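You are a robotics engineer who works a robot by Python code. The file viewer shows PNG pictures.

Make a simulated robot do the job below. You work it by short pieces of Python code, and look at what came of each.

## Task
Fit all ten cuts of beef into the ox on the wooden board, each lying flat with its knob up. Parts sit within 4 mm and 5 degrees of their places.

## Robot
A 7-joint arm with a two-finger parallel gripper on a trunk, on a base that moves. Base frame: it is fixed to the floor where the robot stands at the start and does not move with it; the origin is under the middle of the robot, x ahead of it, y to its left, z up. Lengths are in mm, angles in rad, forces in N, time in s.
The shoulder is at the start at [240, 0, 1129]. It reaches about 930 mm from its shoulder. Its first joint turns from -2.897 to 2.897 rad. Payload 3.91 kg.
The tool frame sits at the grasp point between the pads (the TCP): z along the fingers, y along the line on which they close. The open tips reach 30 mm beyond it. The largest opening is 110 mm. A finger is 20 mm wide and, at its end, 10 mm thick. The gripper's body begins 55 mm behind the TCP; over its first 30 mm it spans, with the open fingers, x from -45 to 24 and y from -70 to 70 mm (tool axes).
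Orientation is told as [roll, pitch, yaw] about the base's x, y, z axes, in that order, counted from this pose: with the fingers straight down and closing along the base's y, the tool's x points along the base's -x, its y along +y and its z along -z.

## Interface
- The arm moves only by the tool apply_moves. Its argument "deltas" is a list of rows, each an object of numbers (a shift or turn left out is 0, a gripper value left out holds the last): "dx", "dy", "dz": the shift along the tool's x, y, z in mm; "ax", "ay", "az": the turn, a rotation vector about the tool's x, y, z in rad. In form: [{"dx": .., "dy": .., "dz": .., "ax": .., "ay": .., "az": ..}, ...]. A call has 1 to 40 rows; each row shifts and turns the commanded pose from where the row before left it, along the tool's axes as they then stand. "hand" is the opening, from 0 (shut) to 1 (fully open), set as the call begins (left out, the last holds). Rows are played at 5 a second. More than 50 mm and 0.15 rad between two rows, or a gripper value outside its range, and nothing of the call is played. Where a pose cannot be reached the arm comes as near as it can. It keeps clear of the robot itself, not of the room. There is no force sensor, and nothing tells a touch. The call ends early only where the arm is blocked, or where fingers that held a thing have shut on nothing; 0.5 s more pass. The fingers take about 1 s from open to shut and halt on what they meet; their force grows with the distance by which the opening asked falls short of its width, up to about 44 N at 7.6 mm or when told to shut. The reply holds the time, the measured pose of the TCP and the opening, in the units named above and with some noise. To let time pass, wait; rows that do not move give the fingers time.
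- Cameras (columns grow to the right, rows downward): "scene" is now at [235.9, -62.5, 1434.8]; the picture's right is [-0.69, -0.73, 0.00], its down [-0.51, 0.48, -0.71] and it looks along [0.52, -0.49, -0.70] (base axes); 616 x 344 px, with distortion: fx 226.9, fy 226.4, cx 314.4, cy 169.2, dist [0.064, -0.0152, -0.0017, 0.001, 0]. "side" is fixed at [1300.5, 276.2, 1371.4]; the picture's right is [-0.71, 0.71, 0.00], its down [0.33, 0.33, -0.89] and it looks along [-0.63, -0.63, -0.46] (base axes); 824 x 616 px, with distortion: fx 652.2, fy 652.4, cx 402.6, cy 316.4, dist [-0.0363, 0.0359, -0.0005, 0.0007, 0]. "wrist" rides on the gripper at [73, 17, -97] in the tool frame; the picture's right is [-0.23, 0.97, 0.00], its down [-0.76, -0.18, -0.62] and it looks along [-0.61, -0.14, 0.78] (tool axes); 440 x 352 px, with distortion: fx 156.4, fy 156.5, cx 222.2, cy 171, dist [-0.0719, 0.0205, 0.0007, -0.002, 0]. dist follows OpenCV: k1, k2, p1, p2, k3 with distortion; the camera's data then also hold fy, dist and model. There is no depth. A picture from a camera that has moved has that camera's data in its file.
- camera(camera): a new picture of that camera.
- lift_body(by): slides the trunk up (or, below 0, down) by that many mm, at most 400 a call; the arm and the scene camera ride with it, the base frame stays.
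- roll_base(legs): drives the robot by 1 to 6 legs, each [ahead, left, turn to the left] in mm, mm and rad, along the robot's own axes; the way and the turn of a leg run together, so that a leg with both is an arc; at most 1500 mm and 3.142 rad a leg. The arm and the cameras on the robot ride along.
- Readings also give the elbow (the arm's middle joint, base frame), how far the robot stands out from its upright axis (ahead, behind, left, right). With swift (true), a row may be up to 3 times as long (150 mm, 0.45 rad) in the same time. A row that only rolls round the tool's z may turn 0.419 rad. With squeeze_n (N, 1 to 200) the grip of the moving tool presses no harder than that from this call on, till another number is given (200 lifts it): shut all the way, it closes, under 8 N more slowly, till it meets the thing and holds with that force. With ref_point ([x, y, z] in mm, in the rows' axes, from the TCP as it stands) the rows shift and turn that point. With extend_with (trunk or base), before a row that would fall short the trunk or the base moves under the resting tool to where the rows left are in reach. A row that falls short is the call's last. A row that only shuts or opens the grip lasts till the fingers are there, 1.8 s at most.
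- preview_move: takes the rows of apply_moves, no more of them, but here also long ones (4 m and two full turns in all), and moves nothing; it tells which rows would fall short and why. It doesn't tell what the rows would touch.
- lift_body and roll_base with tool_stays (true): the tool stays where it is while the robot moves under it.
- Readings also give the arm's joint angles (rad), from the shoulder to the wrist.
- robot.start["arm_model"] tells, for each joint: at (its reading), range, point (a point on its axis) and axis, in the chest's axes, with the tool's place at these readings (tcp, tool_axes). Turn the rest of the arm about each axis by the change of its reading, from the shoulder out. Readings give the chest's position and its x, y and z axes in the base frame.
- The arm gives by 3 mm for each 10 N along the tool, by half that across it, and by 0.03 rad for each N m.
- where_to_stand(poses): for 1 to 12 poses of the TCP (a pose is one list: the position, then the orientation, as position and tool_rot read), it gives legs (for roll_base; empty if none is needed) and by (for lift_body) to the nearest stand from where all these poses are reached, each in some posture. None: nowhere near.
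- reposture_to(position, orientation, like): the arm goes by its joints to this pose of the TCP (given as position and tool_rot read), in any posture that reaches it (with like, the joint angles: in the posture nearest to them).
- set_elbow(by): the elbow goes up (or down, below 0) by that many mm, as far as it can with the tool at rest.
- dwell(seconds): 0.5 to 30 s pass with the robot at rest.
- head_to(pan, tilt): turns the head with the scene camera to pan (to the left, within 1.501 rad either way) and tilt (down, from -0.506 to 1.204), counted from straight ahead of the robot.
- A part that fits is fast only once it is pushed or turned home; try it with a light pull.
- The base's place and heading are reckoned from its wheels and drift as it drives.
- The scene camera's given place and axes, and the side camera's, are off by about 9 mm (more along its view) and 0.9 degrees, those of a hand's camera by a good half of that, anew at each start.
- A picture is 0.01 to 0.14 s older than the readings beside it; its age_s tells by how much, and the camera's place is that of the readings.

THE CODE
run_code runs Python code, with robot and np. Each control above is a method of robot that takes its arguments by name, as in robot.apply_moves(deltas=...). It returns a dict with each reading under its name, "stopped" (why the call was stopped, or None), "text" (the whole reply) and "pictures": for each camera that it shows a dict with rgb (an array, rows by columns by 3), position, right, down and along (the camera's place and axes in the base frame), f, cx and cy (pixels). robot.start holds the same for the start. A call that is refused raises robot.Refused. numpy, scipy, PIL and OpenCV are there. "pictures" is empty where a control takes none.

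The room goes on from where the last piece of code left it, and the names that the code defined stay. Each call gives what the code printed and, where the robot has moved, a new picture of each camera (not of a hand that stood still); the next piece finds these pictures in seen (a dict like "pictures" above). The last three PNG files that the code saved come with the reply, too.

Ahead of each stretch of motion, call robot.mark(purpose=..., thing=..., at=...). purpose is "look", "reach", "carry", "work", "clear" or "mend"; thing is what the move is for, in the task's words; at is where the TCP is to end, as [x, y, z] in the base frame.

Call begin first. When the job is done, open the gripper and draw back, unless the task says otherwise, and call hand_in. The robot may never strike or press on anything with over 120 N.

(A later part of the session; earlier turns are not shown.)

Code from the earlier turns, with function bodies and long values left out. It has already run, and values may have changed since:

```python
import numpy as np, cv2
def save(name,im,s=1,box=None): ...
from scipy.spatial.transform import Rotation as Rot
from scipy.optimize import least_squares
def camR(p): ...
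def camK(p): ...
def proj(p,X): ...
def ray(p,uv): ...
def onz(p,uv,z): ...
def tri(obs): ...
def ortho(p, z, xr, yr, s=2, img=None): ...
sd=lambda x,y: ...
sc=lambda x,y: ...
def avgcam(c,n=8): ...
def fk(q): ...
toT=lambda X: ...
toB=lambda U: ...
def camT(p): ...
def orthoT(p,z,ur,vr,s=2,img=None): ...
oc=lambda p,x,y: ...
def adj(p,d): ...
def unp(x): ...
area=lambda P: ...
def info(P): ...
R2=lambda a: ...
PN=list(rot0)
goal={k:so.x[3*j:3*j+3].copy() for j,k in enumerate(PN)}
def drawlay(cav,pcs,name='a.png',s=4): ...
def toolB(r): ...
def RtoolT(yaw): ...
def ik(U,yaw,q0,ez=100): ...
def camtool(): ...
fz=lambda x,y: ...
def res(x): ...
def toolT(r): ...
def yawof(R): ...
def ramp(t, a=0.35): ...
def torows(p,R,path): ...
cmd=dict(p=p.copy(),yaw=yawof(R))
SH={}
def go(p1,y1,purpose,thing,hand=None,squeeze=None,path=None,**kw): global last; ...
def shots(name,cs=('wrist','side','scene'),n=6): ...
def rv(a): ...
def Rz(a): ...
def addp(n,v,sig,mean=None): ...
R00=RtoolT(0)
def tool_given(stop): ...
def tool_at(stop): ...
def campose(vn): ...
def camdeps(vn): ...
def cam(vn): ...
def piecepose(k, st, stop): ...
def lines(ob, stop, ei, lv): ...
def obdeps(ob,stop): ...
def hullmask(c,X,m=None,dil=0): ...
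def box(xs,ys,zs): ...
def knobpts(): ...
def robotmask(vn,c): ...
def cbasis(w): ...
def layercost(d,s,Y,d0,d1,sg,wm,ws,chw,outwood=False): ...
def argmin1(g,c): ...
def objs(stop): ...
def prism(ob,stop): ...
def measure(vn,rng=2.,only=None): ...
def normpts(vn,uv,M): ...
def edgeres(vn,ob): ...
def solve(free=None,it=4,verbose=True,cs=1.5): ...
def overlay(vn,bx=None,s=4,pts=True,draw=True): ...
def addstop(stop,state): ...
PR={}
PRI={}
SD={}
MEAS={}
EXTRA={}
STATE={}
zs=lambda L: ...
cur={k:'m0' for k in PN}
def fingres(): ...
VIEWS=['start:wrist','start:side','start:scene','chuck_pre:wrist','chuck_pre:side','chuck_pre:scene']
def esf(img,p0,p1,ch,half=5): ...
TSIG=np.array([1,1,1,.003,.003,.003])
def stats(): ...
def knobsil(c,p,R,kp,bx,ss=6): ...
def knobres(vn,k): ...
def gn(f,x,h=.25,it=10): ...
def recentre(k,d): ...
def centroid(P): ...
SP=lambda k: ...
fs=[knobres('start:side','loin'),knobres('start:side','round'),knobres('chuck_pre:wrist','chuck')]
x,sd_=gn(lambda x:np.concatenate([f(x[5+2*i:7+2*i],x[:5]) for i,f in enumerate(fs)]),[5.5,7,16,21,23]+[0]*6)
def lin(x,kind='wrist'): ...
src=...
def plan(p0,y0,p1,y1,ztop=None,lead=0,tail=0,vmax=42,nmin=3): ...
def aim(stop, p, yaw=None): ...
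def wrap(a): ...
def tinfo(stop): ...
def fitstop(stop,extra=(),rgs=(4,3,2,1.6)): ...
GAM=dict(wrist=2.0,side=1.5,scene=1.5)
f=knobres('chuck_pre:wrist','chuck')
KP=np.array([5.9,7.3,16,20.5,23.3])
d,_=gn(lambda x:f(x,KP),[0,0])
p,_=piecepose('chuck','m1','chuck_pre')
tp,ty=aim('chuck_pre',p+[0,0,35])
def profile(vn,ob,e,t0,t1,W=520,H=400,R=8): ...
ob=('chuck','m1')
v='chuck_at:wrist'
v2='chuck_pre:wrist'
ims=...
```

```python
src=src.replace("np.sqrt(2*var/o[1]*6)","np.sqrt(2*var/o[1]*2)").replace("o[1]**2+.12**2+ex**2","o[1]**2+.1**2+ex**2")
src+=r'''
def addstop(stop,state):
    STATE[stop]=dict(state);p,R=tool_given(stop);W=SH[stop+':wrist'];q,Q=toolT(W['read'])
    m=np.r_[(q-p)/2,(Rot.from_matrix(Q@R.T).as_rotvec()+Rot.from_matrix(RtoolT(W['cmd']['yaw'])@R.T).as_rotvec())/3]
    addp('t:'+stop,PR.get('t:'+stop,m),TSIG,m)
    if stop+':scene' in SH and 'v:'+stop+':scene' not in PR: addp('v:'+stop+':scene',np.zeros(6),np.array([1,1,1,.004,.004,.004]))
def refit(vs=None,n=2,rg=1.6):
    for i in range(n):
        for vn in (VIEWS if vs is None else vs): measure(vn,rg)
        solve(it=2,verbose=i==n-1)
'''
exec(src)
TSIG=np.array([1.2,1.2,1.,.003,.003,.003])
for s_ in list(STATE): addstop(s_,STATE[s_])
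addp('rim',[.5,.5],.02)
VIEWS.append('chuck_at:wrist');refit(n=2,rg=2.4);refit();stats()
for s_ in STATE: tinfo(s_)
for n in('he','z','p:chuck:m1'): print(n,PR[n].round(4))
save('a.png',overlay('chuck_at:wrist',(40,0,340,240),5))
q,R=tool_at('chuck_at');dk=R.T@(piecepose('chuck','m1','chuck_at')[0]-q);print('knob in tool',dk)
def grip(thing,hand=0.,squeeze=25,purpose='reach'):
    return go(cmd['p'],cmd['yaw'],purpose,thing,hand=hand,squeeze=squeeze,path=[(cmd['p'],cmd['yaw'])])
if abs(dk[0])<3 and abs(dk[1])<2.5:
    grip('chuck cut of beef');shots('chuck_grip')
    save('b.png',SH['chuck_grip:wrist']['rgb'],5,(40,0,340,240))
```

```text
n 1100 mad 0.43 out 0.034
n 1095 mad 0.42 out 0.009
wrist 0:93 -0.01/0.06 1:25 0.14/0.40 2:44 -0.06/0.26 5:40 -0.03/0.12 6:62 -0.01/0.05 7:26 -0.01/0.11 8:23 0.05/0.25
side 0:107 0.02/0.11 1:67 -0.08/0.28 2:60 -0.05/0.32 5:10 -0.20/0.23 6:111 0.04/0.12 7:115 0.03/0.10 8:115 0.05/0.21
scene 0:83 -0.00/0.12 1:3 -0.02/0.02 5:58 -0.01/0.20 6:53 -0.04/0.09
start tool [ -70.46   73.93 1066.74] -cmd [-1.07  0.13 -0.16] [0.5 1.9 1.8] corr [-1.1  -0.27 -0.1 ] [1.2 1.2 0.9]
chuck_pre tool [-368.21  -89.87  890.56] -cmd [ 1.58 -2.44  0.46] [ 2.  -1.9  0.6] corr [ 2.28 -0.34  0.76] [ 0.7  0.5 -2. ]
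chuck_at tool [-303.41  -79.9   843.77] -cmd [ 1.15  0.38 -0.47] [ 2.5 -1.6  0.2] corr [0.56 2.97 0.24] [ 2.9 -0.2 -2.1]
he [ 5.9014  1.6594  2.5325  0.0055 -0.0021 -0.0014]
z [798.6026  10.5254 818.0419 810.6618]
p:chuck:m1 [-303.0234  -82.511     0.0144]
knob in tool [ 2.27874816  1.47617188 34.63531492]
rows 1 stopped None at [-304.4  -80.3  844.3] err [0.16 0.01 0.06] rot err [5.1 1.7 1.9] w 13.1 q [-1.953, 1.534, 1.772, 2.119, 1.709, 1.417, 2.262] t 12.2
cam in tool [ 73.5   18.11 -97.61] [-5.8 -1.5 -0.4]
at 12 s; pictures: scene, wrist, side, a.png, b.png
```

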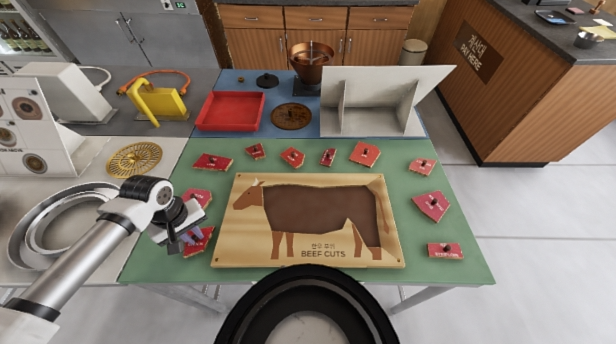

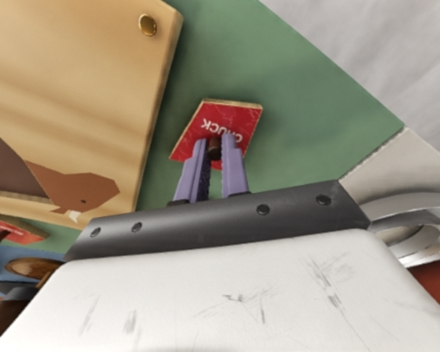

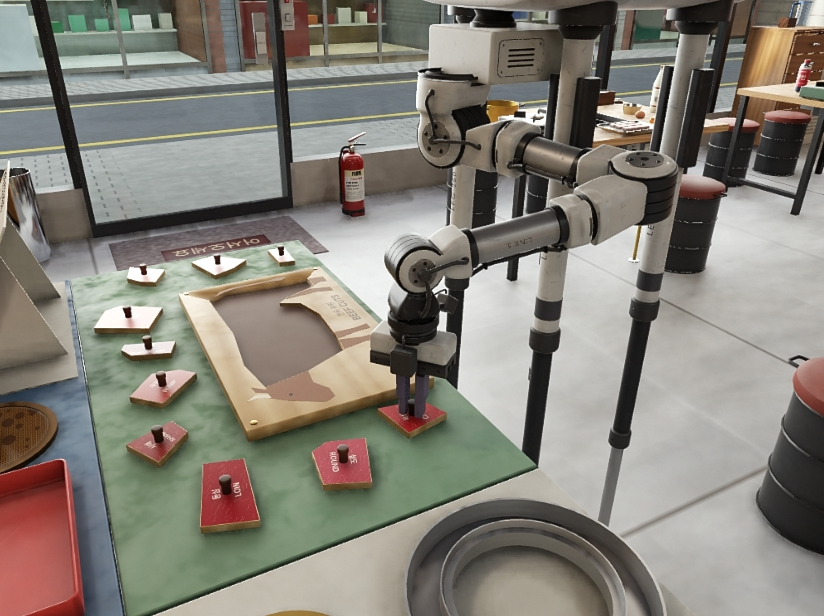

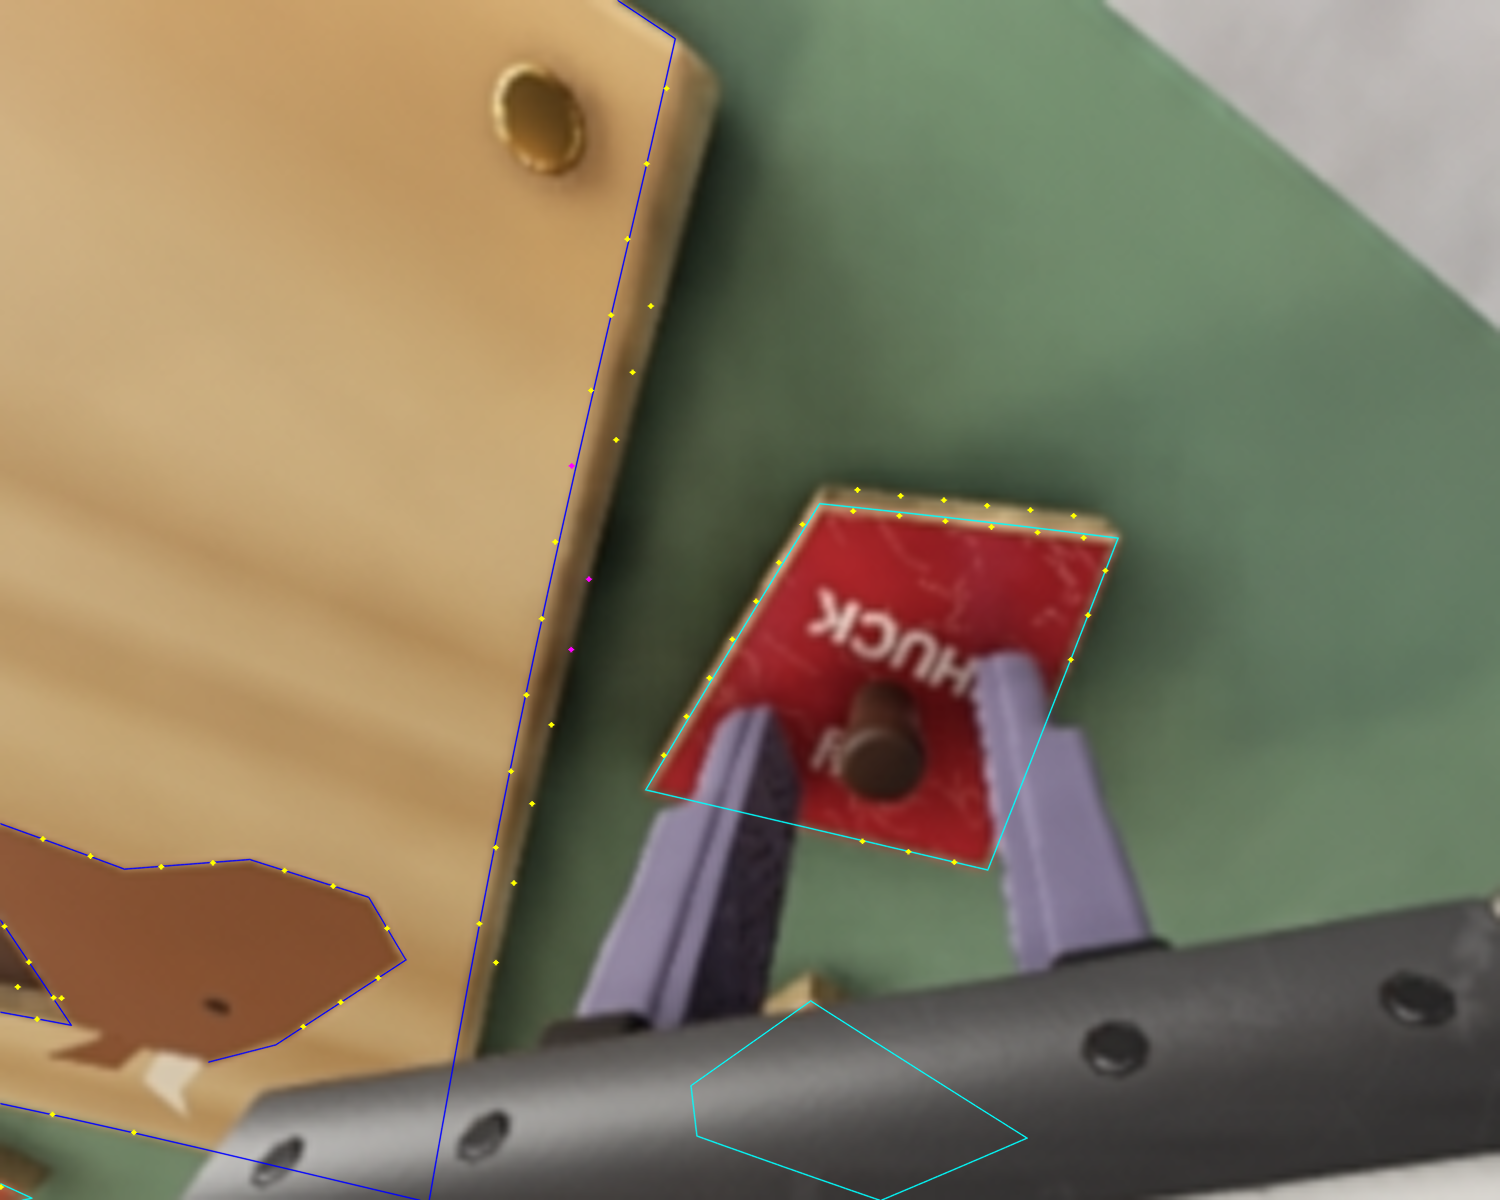

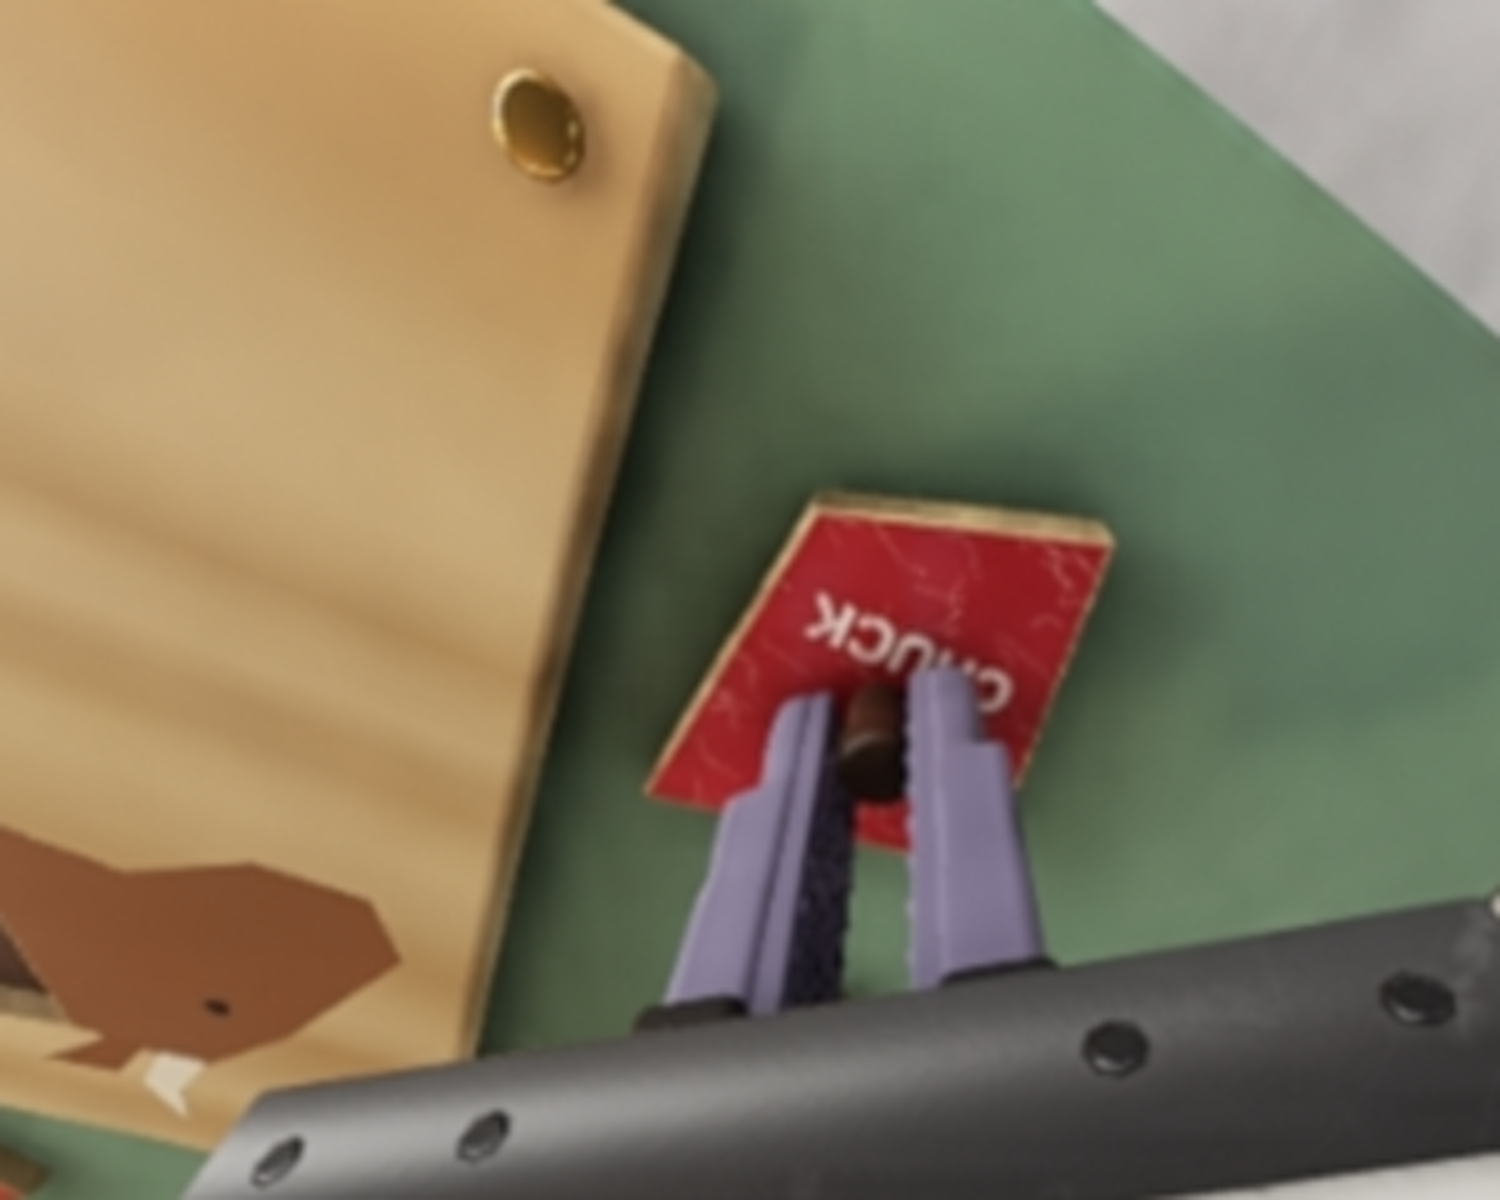

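```python
src+=r'''
def placed(k,x): return SP(k)@R2(x[2]).T+x[:2]
def polyset(poses): return {**{k:placed(k,x) for k,x in poses.items()},'cav':SP('cav')[::-1]}
def findpairs(poses):
    S=polyset(poses);ks=list(S);out=[]
    for i,a in enumerate(ks):
        for b in ks[i+1:]:
            P,Q=S[a],S[b]
            for e in range(len(P)):
                A,B=P[e],P[(e+1)%len(P)];L=np.hypot(*(B-A));t=(B-A)/L;n=np.array([t[1],-t[0]])
                for f in range(len(Q)):
                    C,D=Q[f],Q[(f+1)%len(Q)]
                    if t@(D-C)/np.hypot(*(D-C))>-.98: continue
                    lo,hi=max(0,t@(D-A)),min(L,t@(C-A))
                    if hi-lo<9: continue
                    t2=(D-C)/np.hypot(*(D-C))
                    if abs((A+t*(lo+hi)/2-C)@[t2[1],-t2[0]])<7: out.append((a,e,b,f,lo/L,hi/L))
    return out
def gaps(poses,pairs=None):
    S=polyset(poses);out=[]
    for a,e,b,f,lo,hi in (PAIRS if pairs is None else pairs):
        P,Q=S[a],S[b];A,B=P[e],P[(e+1)%len(P)];C,D=Q[f],Q[(f+1)%len(Q)];t=(D-C)/np.hypot(*(D-C));n=np.array([t[1],-t[0]])
        out.append([(A+(B-A)*lo-C)@n,(A+(B-A)*hi-C)@n])
    return np.array(out)
NOM=lambda:{k:PR['n:'+k] for k in PN}
def layres(): return ((gaps(NOM())-PR['gap'][[int(p[2]=='cav') for p in PAIRS]][:,None])/.25).ravel()
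def hold(k,stop,prev,st='h0'):
    # the cut as held, still lying on the mat
    cur[k]=st;addstop(stop,cur);p0,R0=tool_at(prev);g,G=tool_given(stop);PR['t:'+stop][:]=np.r_[p0-g,Rot.from_matrix(R0@G.T).as_rotvec()]
    q,Q=piecepose(k,STATE[prev][k],prev);Ru=R0@R00.T;d=Ru.T@(q-p0);M=Ru.T@Q;n='p:%s:%s'%(k,st)
    addp(n,[d[0]*.3,d[1],np.arctan2(M[1,0],M[0,0]),d[2],0,0],np.array([3,3,.1,2,.03,.03]))
    zi=0 if STATE[prev][k][0]=='m' else 3
    def f():
        q,Q=piecepose(k,st,stop);return np.array([(q[2]-PR['z'][zi]-PR['z'][1])/.2,Q[0,2]/.004,Q[1,2]/.004])
    EXTRA['lie:'+n]=([n,'t:'+stop,'z'],f,False)
    fitstop(stop,[n],(3,2,1.6));VIEWS.append(stop+':wrist');print(n,PR[n].round(3))
def newstop(stop,prev,extra=(),rgs=(4,3,2,1.6),cs=('wrist','side','scene')):
    shots(stop,cs);addstop(stop,cur);fitstop(stop,extra,rgs);VIEWS.append(stop+':wrist')
def pose2(k,stop):
    q,Q=piecepose(k,STATE[stop][k],stop);return np.array([q[0],q[1],np.arctan2(Q[1,0]-Q[0,1],Q[0,0]+Q[1,1])])
def aimheld(k,stop,x,h):
    # command that brings the held cut to pose x with its underside h above the recess floor
    p,R=tool_at(stop);q,Q=piecepose(k,STATE[stop][k],stop);da=wrap(x[2]-pose2(k,stop)[2]);c=SH[stop+':wrist']['cmd']
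    pn=np.array([x[0],x[1],PR['z'][3]+PR['z'][1]+h])+Rz(da)@(p-q)
    return c['p']+pn-p,c['yaw']+da
'''
exec(src)
hold('chuck','chuck_grip','chuck_at');tinfo('chuck_at')
C=SP('cav');C[3]=C[2]+(C[3]-C[2])*50/np.hypot(*(C[3]-C[2]));PRI['s:cav']=(PR['s:cav'].copy(),PRI['s:cav'][1])
shift=C[[0,1,2,4,5,6]].mean(0)-np.array([[-143.4,84.5],[-130,12.4],[-94.6,-62.5],[42.4,-72.9],[101.8,-57.7],[120,-23.6]]).mean(0)
for k in PN: addp('n:'+k,[*(goal[k][:2]*1.013+shift),0],np.array([10,10,.2]))
addp('gap',[1.2,1.2],1.)
PAIRS=findpairs(NOM());print(len(PAIRS),[p[:4] for p in PAIRS])
EXTRA['lay']=(['gap','s:cav']+['n:'+k for k in PN]+['s:'+k for k in PN],layres,False)
solve(['gap']+['n:'+k for k in PN]+['t:start']);print(PR['gap'],np.std(layres())*.25)
refit();print(PR['gap'],SD['gap'],np.std(layres())*.25,PR['z'],PR['p:chuck:h0'].round(3))
print({k:v.round(2) for k,v in NOM().items()})
drawlay(SP('cav'),{k:placed(k,x) for k,x in NOM().items()})
```

```text
n 83 mad 0.81 out 0.048
chuck_grip tool [-303.4   -80.58  843.94] -cmd [ 1.16 -0.31 -0.3 ] [ 2.8 -0.3  0.2] corr [ 2.29  1.44 -0.02] [ 3.5 -0.5 -2.3]
p:chuck:h0 [ -0.775  -1.761  -0.681 -34.664  -0.002   0.   ]
chuck_at tool [-303.41  -79.9   843.77] -cmd [ 1.15  0.38 -0.47] [ 2.5 -1.6  0.2] corr [0.56 2.97 0.24] [ 2.9 -0.2 -2.1]
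32 [('chuck', 2, 'loin', 0), ('chuck', 1, 'blade', 2), ('chuck', 0, 'cav', 13), ('chuck', 3, 'cav', 14), ('loin', 1, 'blade', 1), ('loin', 1, 'rib', 4), ('loin', 2, 'strip', 0), ('loin', 2, 'tender', 4), ('loin', 3, 'cav', 0), ('blade', 0, 'rib', 0), ('blade', 3, 'cav', 12), ('blade', 4, 'cav', 11), ('rib', 2, 'brisket', 3), ('rib', 3, 'tender', 0), ('rib', 1, 'cav', 10), ('shank', 3, 'round', 4), ('shank', 0, 'cav', 6), ('shank', 1, 'cav', 5), ('shank', 2, 'cav', 4), ('round', 1, 'rump', 1), ('round', 2, 'brisket', 1), ('round', 2, 'tender', 2), ('round', 0, 'cav', 3), ('rump', 0, 'strip', 2), ('rump', 0, 'tender', 2), ('rump', 2, 'cav', 3), ('rump', 3, 'cav', 2), ('rump', 4, 'cav', 1), ('brisket', 2, 'tender', 1), ('brisket', 4, 'cav', 9), ('strip', 1, 'tender', 3), ('strip', 3, 'cav', 1)]
n 142 mad 0.7 out 0.049
[ 2.40376615 -0.60393245] 1.0967026689445538
n 1175 mad 0.5 out 0.012
[ 2.00746501 -0.72015072] [0.30083793 0.24899271] 0.07754273951147297 [798.25337196  10.55138564 817.76119783 810.32273684] [ -0.643  -1.848  -0.683 -34.955  -0.002  -0.   ]
{'chuck': array([-114.62,   63.61,   -0.02]), 'loin': array([-26.24,  66.41,   0.  ]), 'blade': array([-80.87, -11.43,  -0.01]), 'rib': array([  1.79, -17.52,   0.01]), 'shank': array([174.82, -69.57,  -0.  ]), 'round': array([162.28,  -1.67,   0.01]), 'rump': array([167.49,  62.67,  -0.03]), 'brisket': array([ 78.72, -25.85,   0.01]), 'strip': array([80.38, 74.37,  0.04]), 'tender': array([79.64, 35.54,  0.02])}
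at 12 s; pictures: a.png
```

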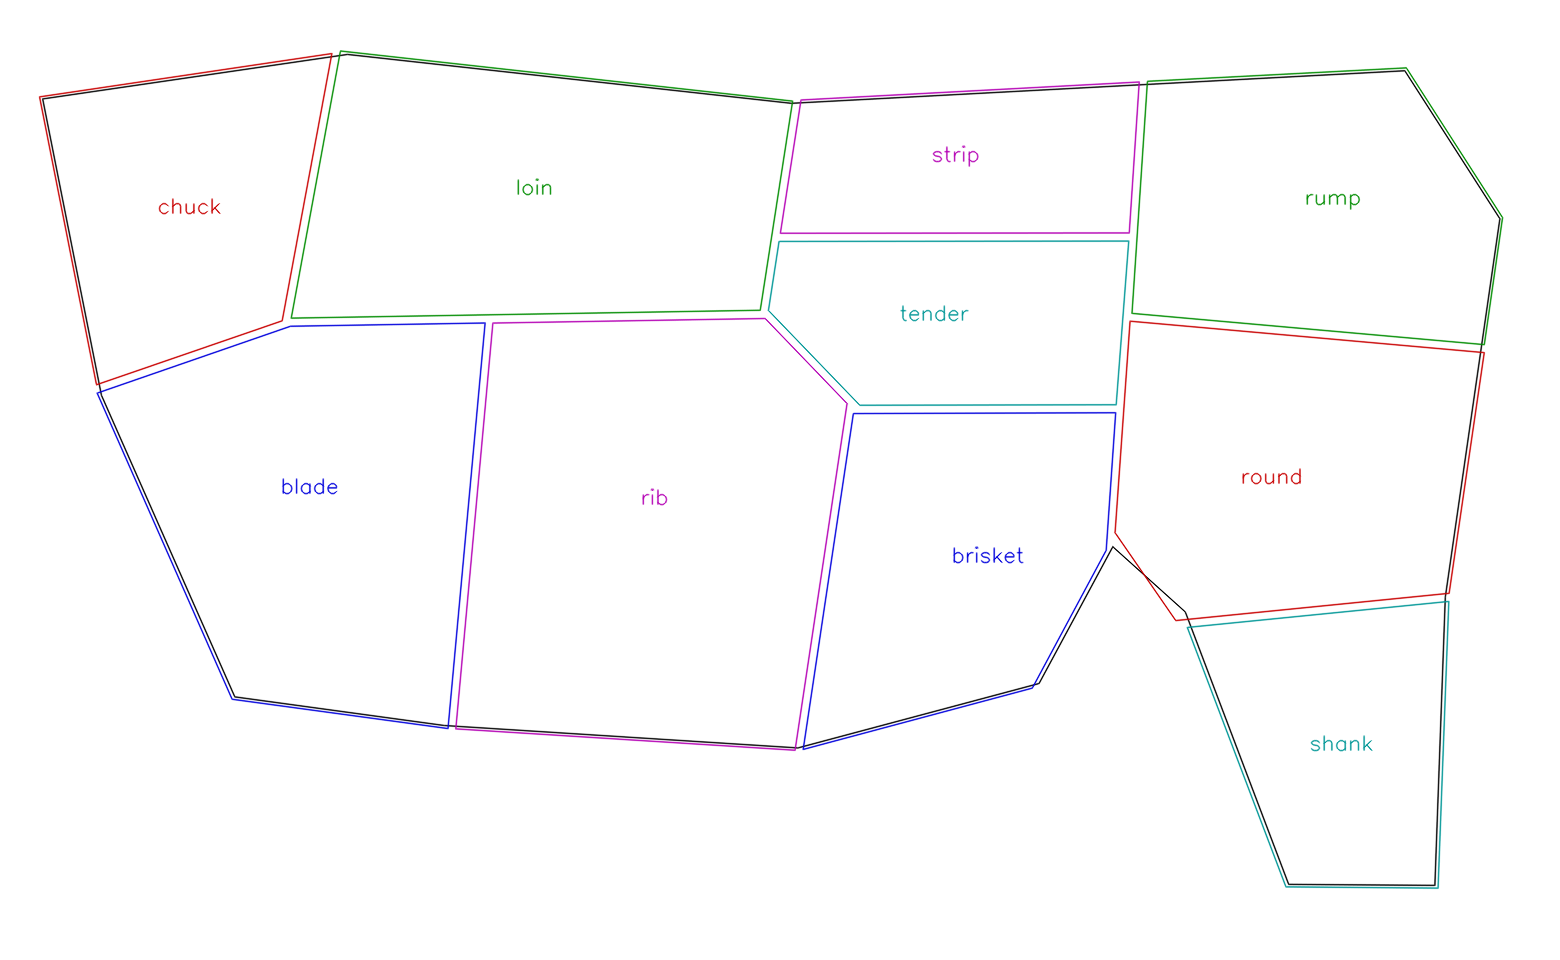

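```python
PAIRS+=[('round',3,'cav',7,0,1),('brisket',0,'cav',8,0,1)]
EXTRA['gaptie']=(['gap'],lambda:np.array([(PR['gap'][0]-PR['gap'][1])/.1]),False)
refit();PAIRS=findpairs(NOM());print(len(PAIRS),PR['gap'],PR['n:chuck'])
NAME=dict(chuck='chuck',loin='loin',blade='shoulder',rib='rib',shank='shank',round='round',rump='rump',brisket='brisket',strip='striploin',tender='tenderloin')
NAME={k:v+' cut of beef' for k,v in NAME.items()}
def mv(p,y,purpose,k,hand=None,squeeze=None,settle=1,**kw):
    path=plan(cmd['p'],cmd['yaw'],p,y,**kw);return go(p,y,purpose,NAME[k],hand=hand,squeeze=squeeze,path=path+[path[-1]]*settle)
tp,ty=aimheld('chuck','chuck_grip',PR['n:chuck']+[3,-3,0],14);print(tp,ty)
mv(tp,ty,'carry','chuck',ztop=897,lead=2,tail=1)
newstop('chuck_over','chuck_grip');print(pose2('chuck','chuck_over'))
refit();stats();tinfo('chuck_over');print(pose2('chuck','chuck_over'),PR['n:chuck'],PR['gap'],PR['z'],PR['p:chuck:h0'].round(3))
save('a.png',overlay('chuck_over:wrist',(0,0,440,240),3.6))
```

```text
n 1189 mad 0.49 out 0.019
34 [0.78580274 0.71741401] [-113.09294228   62.5244917    -0.01573278]
[-111.4599564    61.8717303   870.23058425] 0.6658553705079585
rows 13 stopped None at [-113.5   61.1  870.9] err [-2.05 -0.77  0.67] rot err [-5.2 -1.5  0.1] w 13.1 q [-1.356, 1.532, 1.695, 2.1, 1.665, 1.487, 1.728] t 15.0
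cam in tool [ 73.92  16.72 -98.5 ] [-0.7 -2.1 -3.3]
n 135 mad 1.17 out 0.089
chuck_over tool [-113.24   60.52  870.51] -cmd [-1.78 -1.35  0.28] [-0.3  5.  -2.5] corr [ 0.56  0.18 -1.34] [ 7.1  3.4 -1.4]
[-112.81081763   58.68042836   -0.01913302]
n 1329 mad 0.51 out 0.02
wrist 0:155 -0.01/0.06 1:67 0.01/0.27 2:79 -0.02/0.16 5:54 -0.02/0.13 6:82 -0.00/0.09 7:56 -0.01/0.12 8:49 0.03/0.19
side 0:109 0.04/0.15 1:68 -0.08/0.27 2:57 -0.00/0.41 5:10 -0.14/0.16 6:109 0.02/0.10 7:117 0.04/0.11 8:117 0.02/0.20
scene 0:85 0.02/0.14 1:3 0.10/0.02 5:57 -0.02/0.19 6:55 -0.08/0.12
chuck_over tool [-113.43   60.78  870.86] -cmd [-1.97 -1.09  0.63] [-2.8  2.7 -0.9] corr [ 0.37  0.44 -1.  ] [4.5 1.1 0.2]
[-112.83519609   58.86138585   -0.01789706] [-113.03941479   62.5249371    -0.013691  ] [0.96791171 0.94011874] [798.54628152  10.55835483 818.13933351 810.55985232] [ -0.586  -1.86   -0.683 -34.704  -0.003   0.   ]
at 15 s; pictures: scene, wrist, side, a.png
```

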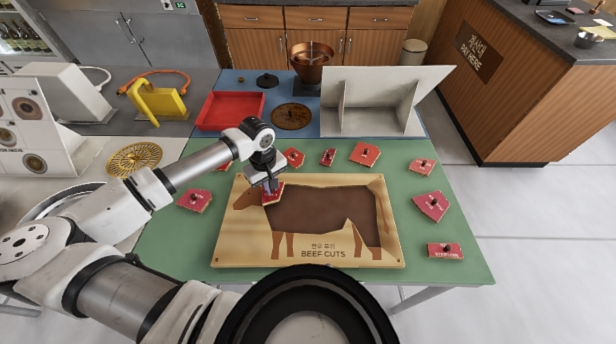

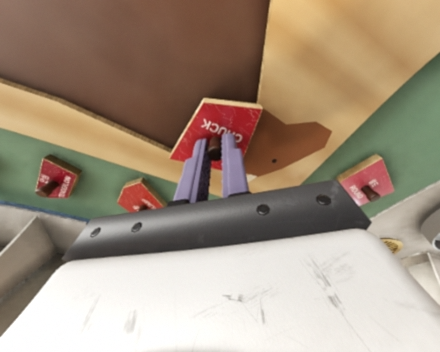

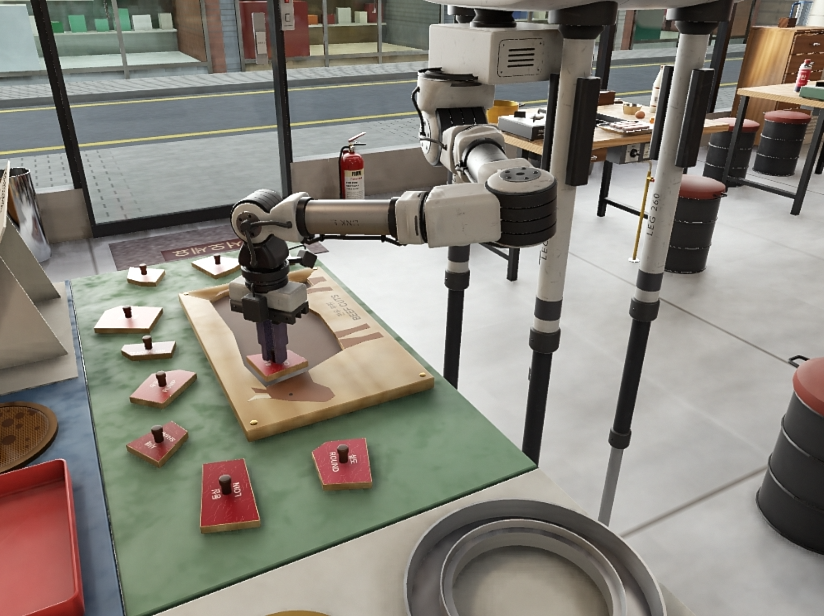

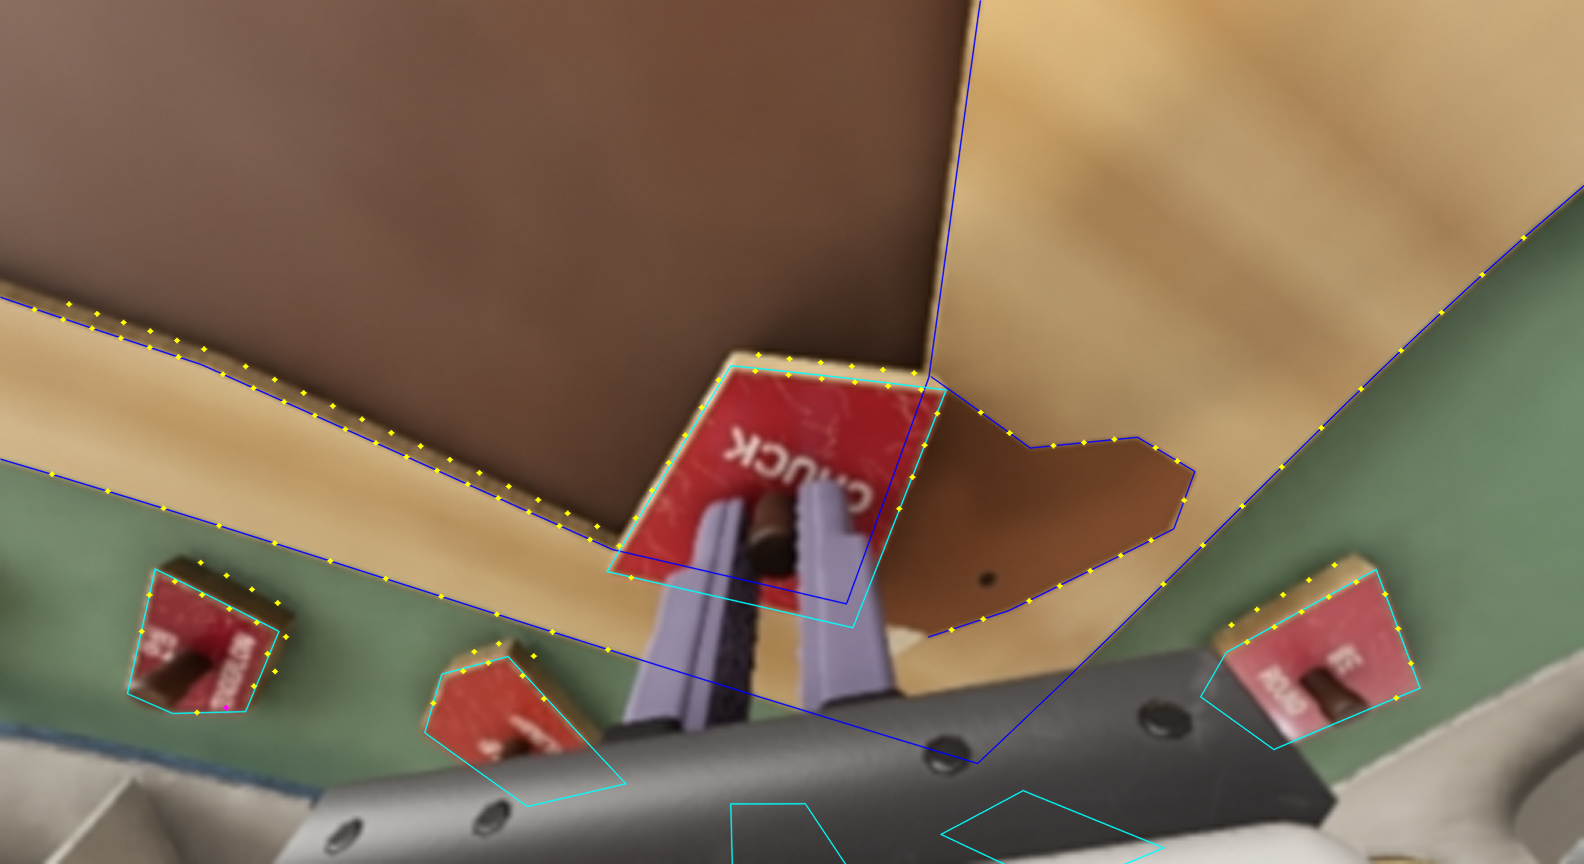

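```python
def report(k,stop):
    x=pose2(k,stop);q,Q=piecepose(k,STATE[stop][k],stop);P={j:pose2(j,stop) for j,s in STATE[stop].items() if s[0] in 'bf' or j==k}
    prs=[p for p in PAIRS if k in(p[0],p[2]) and p[0] in P and (p[2] in P or p[2]=='cav')]
    print(k,'off nominal',(x-PR['n:'+k])[:2].round(2),round(np.degrees(wrap(x[2]-PR['n:'+k][2])),2),'deg; h',round(q[2]-PR['z'][3]-PR['z'][1],2),'tilt',(Q[:2,2]*1e3).round(1))
    print('  gaps',{(p[2] if p[0]==k else p[0])+str(p[3] if p[2]=='cav' else ''):g.round(2).tolist() for p,g in zip(prs,gaps(P,prs))})
report('chuck','chuck_over')
tp,ty=aimheld('chuck','chuck_over',PR['n:chuck']+[2,-2,0],0.8);print(tp-cmd['p'],ty-cmd['yaw'])
mv(tp,ty,'carry','chuck',ztop=cmd['p'][2],nmin=2,tail=2)
newstop('chuck_low','chuck_over');report('chuck','chuck_low')
save('a.png',overlay('chuck_low:wrist',(0,0,440,240),3.6))
```

```text
chuck off nominal [ 0.2  -3.66] -0.24 deg; h 15.04 tilt [1.  5.3]
  gaps {'cav13': [0.59, 0.32], 'cav14': [4.73, 4.57]}
[  1.78769573   1.66103655 -14.23964636] 0.004206066057201419
rows 5 stopped None at [-110.8   64.2  857.7] err [-1.15  0.71  1.71] rot err [-5.  -0.1  2.9] w 13.1 q [-1.347, 1.517, 1.723, 2.091, 1.693, 1.47, 1.714] t 16.1
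cam in tool [ 75.12  18.63 -96.34] [-1.9 -0.6 -0.9]
n 144 mad 0.77 out 0.007
chuck_low tool [-110.64   62.12  857.41] -cmd [-0.97 -1.42  1.42] [-3.   3.4  4. ] corr [0.98 0.8  0.99] [4.2 3.5 1.4]
chuck off nominal [ 2.98 -2.33] 0.28 deg; h 1.59 tilt [1.7 5.4]
  gaps {'cav13': [3.26, 3.67], 'cav14': [3.43, 3.95]}
at 16 s; pictures: scene, wrist, side, a.png
```

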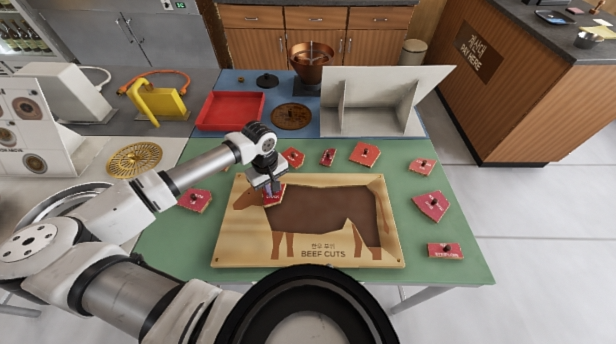

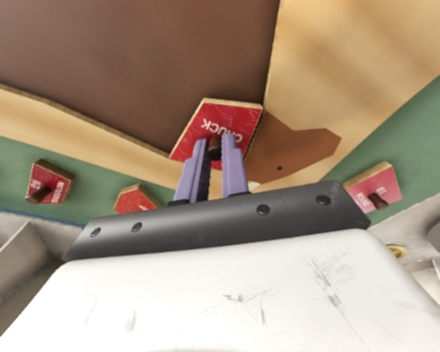

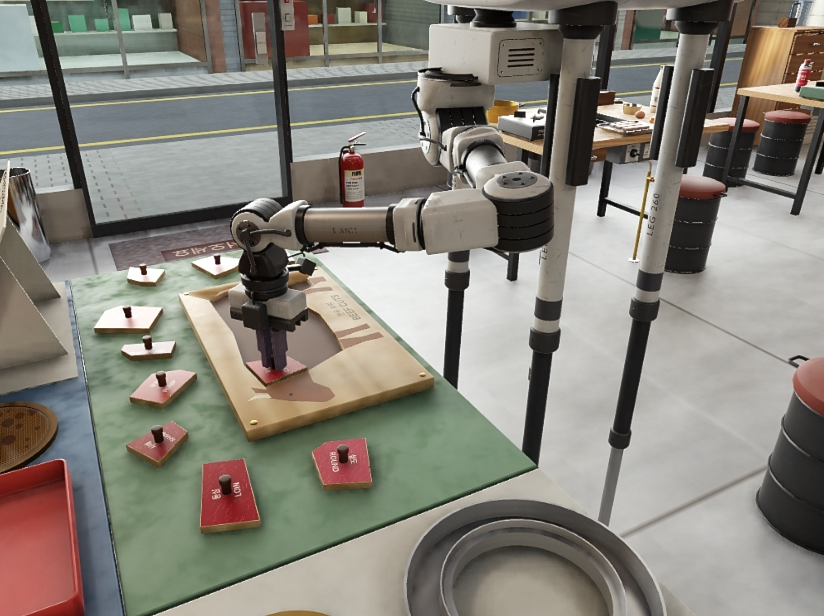

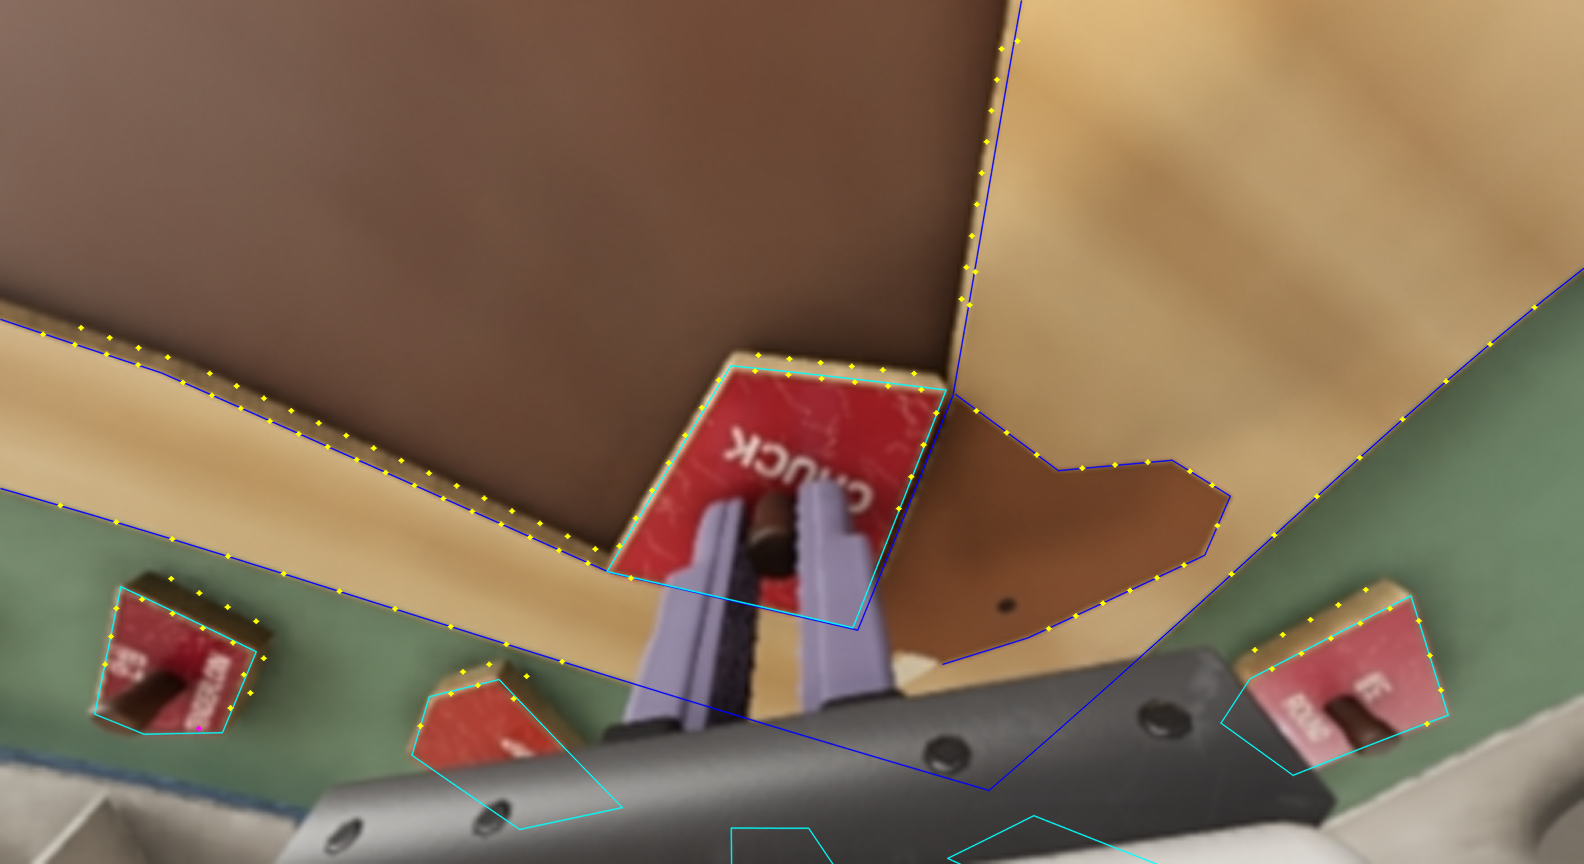

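```python
def pname(p,k): return (p[2] if p[0]==k else p[0])+str(p[3] if p[2]=='cav' else '')
def target(k,stop,want,wa=1.):
    P={j:pose2(j,stop) for j,s in STATE[stop].items() if s[0] in 'bf' and j!=k}
    prs=[p for p in PAIRS if k in(p[0],p[2]) and pname(p,k) in want];w=np.array([want[pname(p,k)] for p in prs])
    f=lambda x:np.r_[(gaps({**P,k:x},prs)-w[:,None]).ravel(),(x-PR['n:'+k])*[.02,.02,10*wa]]
    x=least_squares(f,PR['n:'+k]).x;print('target off nominal',(x-PR['n:'+k]).round(3),gaps({**P,k:x},prs).round(2).tolist());return x
x=target('chuck','chuck_low',{'cav13':-1.3,'cav14':-1.3})
tp,ty=aimheld('chuck','chuck_low',x,0.2);print(tp-cmd['p'],ty-cmd['yaw'])
mv(tp,ty,'work','chuck',nmin=3)
newstop('chuck_home','chuck_low');report('chuck','chuck_home')
save('a.png',overlay('chuck_home:wrist',(0,0,440,240),3.6))
print(MEAS['chuck_home:wrist',('chuck','h0')]['d'].round(2))
```

```text
target off nominal [-2.705  1.895 -0.001] [[-1.27, -1.33], [-1.33, -1.27]]
[-5.67689351  4.23089128 -1.38750528] -0.006253818174378978
rows 4 stopped None at [-116.1   66.   856.9] err [-0.72 -1.8   2.3 ] rot err [-5.3 -2.9  0.2] w 13.2 q [-1.347, 1.517, 1.723, 2.075, 1.688, 1.466, 1.74] t 17.1
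cam in tool [ 75.41  17.1  -96.43] [-0.8  0.3 -0.3]
n 144 mad 1.01 out 0.049
chuck_home tool [-114.86   65.11  856.98] -cmd [ 0.49 -2.66  2.38] [-3.6 -0.3  0.7] corr [0.6 1.2 1.2] [2.4 3.  0.9]
chuck off nominal [-1.12  0.63] -0.27 deg; h 1.17 tilt [-2.1  6. ]
  gaps {'cav13': [0.15, -0.15], 'cav14': [0.3, 0.11]}
[ 0.86  0.17  0.08  0.08  0.52  0.7   0.35  0.58  0.28  0.5   0.14  0.49  0.14  0.48  0.06  0.45  0.46  0.36  0.23  0.23  0.07 -0.04 -0.11  0.18]
at 17 s; pictures: scene, wrist, side, a.png
```

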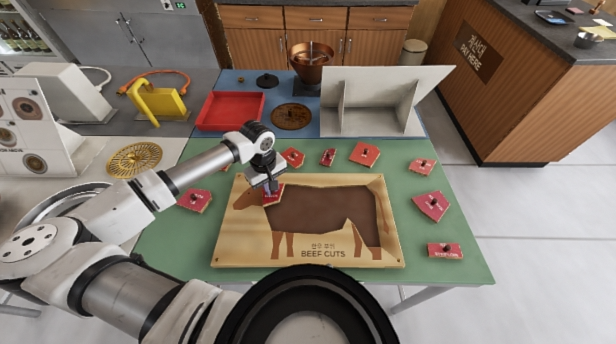

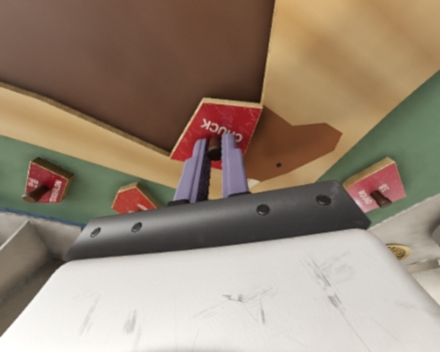

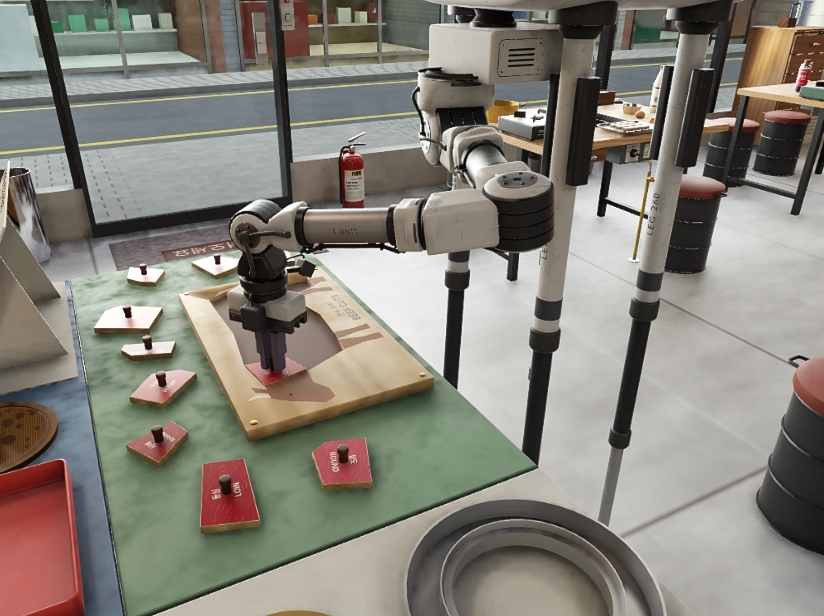

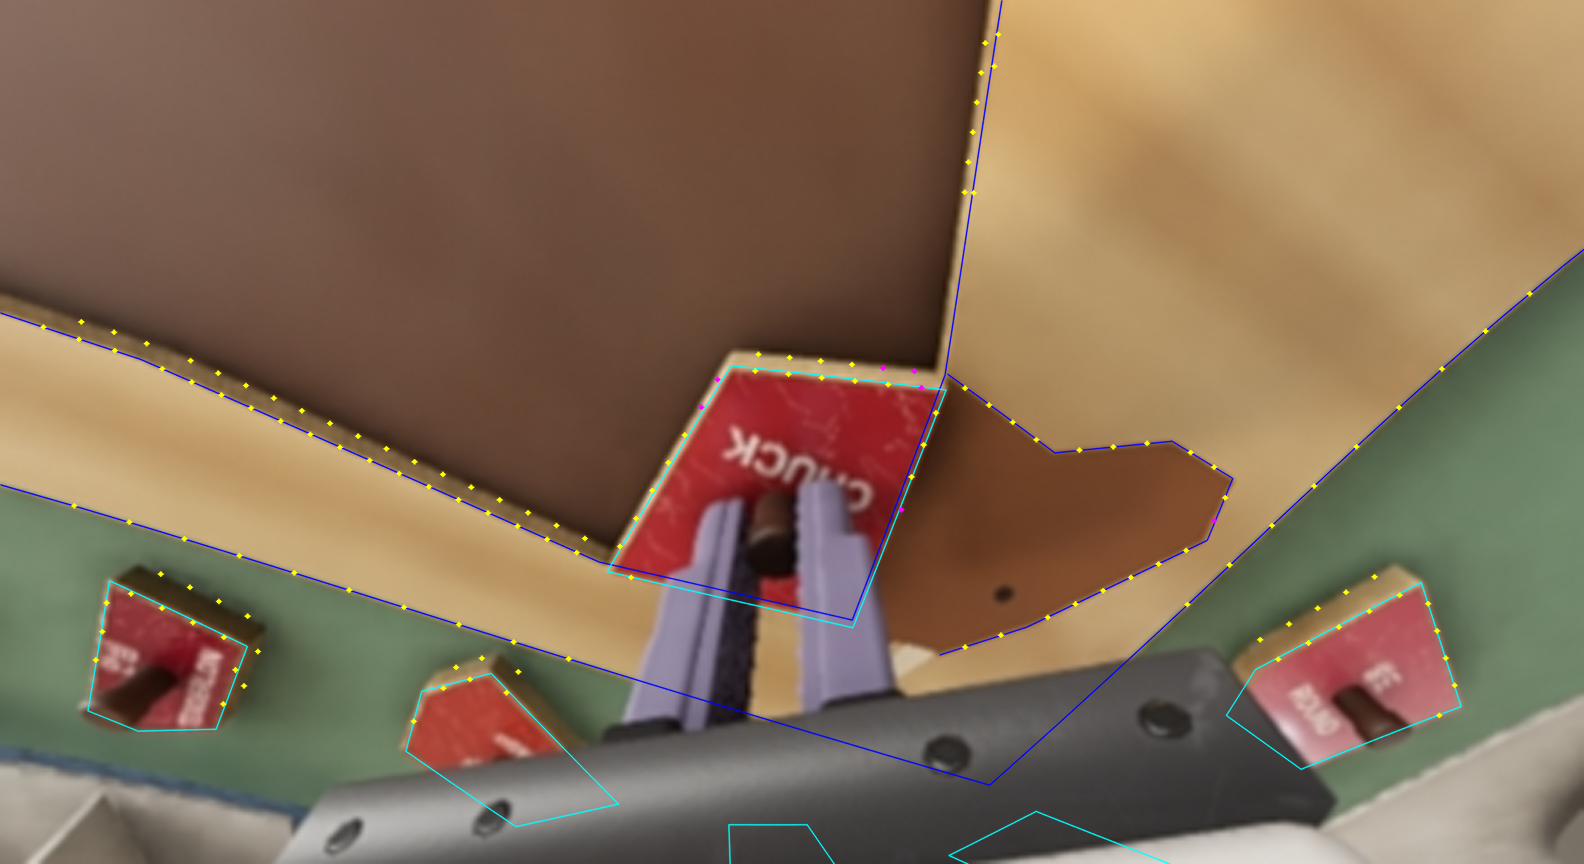

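```python
def release(k,stop):
    x=pose2(k,stop);st='b%d'%sum(n.startswith('p:%s:b'%k) for n in PR)
    addp('p:%s:%s'%(k,st),x,np.array([.5,.5,.012]));cur[k]=st
    grip(NAME[k],hand=0.3,squeeze=None,purpose='clear')
def reach(k,yaw,ztop=912):
    q,_=piecepose(k,cur[k],None)
    mv(q+[0,0,68],np.radians(yaw),'reach',k,ztop=ztop,lead=2,tail=1)
    newstop(k+'_pre',None);save('a.png',overlay(k+'_pre:wrist',(0,0,440,240),3.2))
    save('b.png',overlay(k+'_pre:side',(80,235,490,545),3,pts=False))
release('chuck','chuck_home');reach('loin',20)
```

```text
rows 1 stopped None at [-117.4   67.5  854.8] err [-2.05 -0.23  0.2 ] rot err [-5.3 -2.9  0.2] w 33.1 q [-1.347, 1.515, 1.723, 2.066, 1.688, 1.464, 1.749] t 18.3
rows 14 stopped None at [-342.1  199.5  878.1] err [-2.04  0.58  1.  ] rot err [-3.8 -1.4 -1.1] w 33.1 q [-1.161, 1.529, 1.639, 1.15, 1.581, 1.496, 2.801] t 21.3
cam in tool [ 74.42  16.32 -98.4 ] [-3.   0.8 -0.7]
n 78 mad 1.62 out 0.154
loin_pre tool [-341.15  197.72  877.9 ] -cmd [-1.07 -1.18  0.8 ] [ 1.3 -4.2 -8.4] corr [ 0.53 -0.6  -0.88] [ 8.1 -2.3 -6.3]
at 21 s; pictures: scene, wrist, side, a.png, b.png
```

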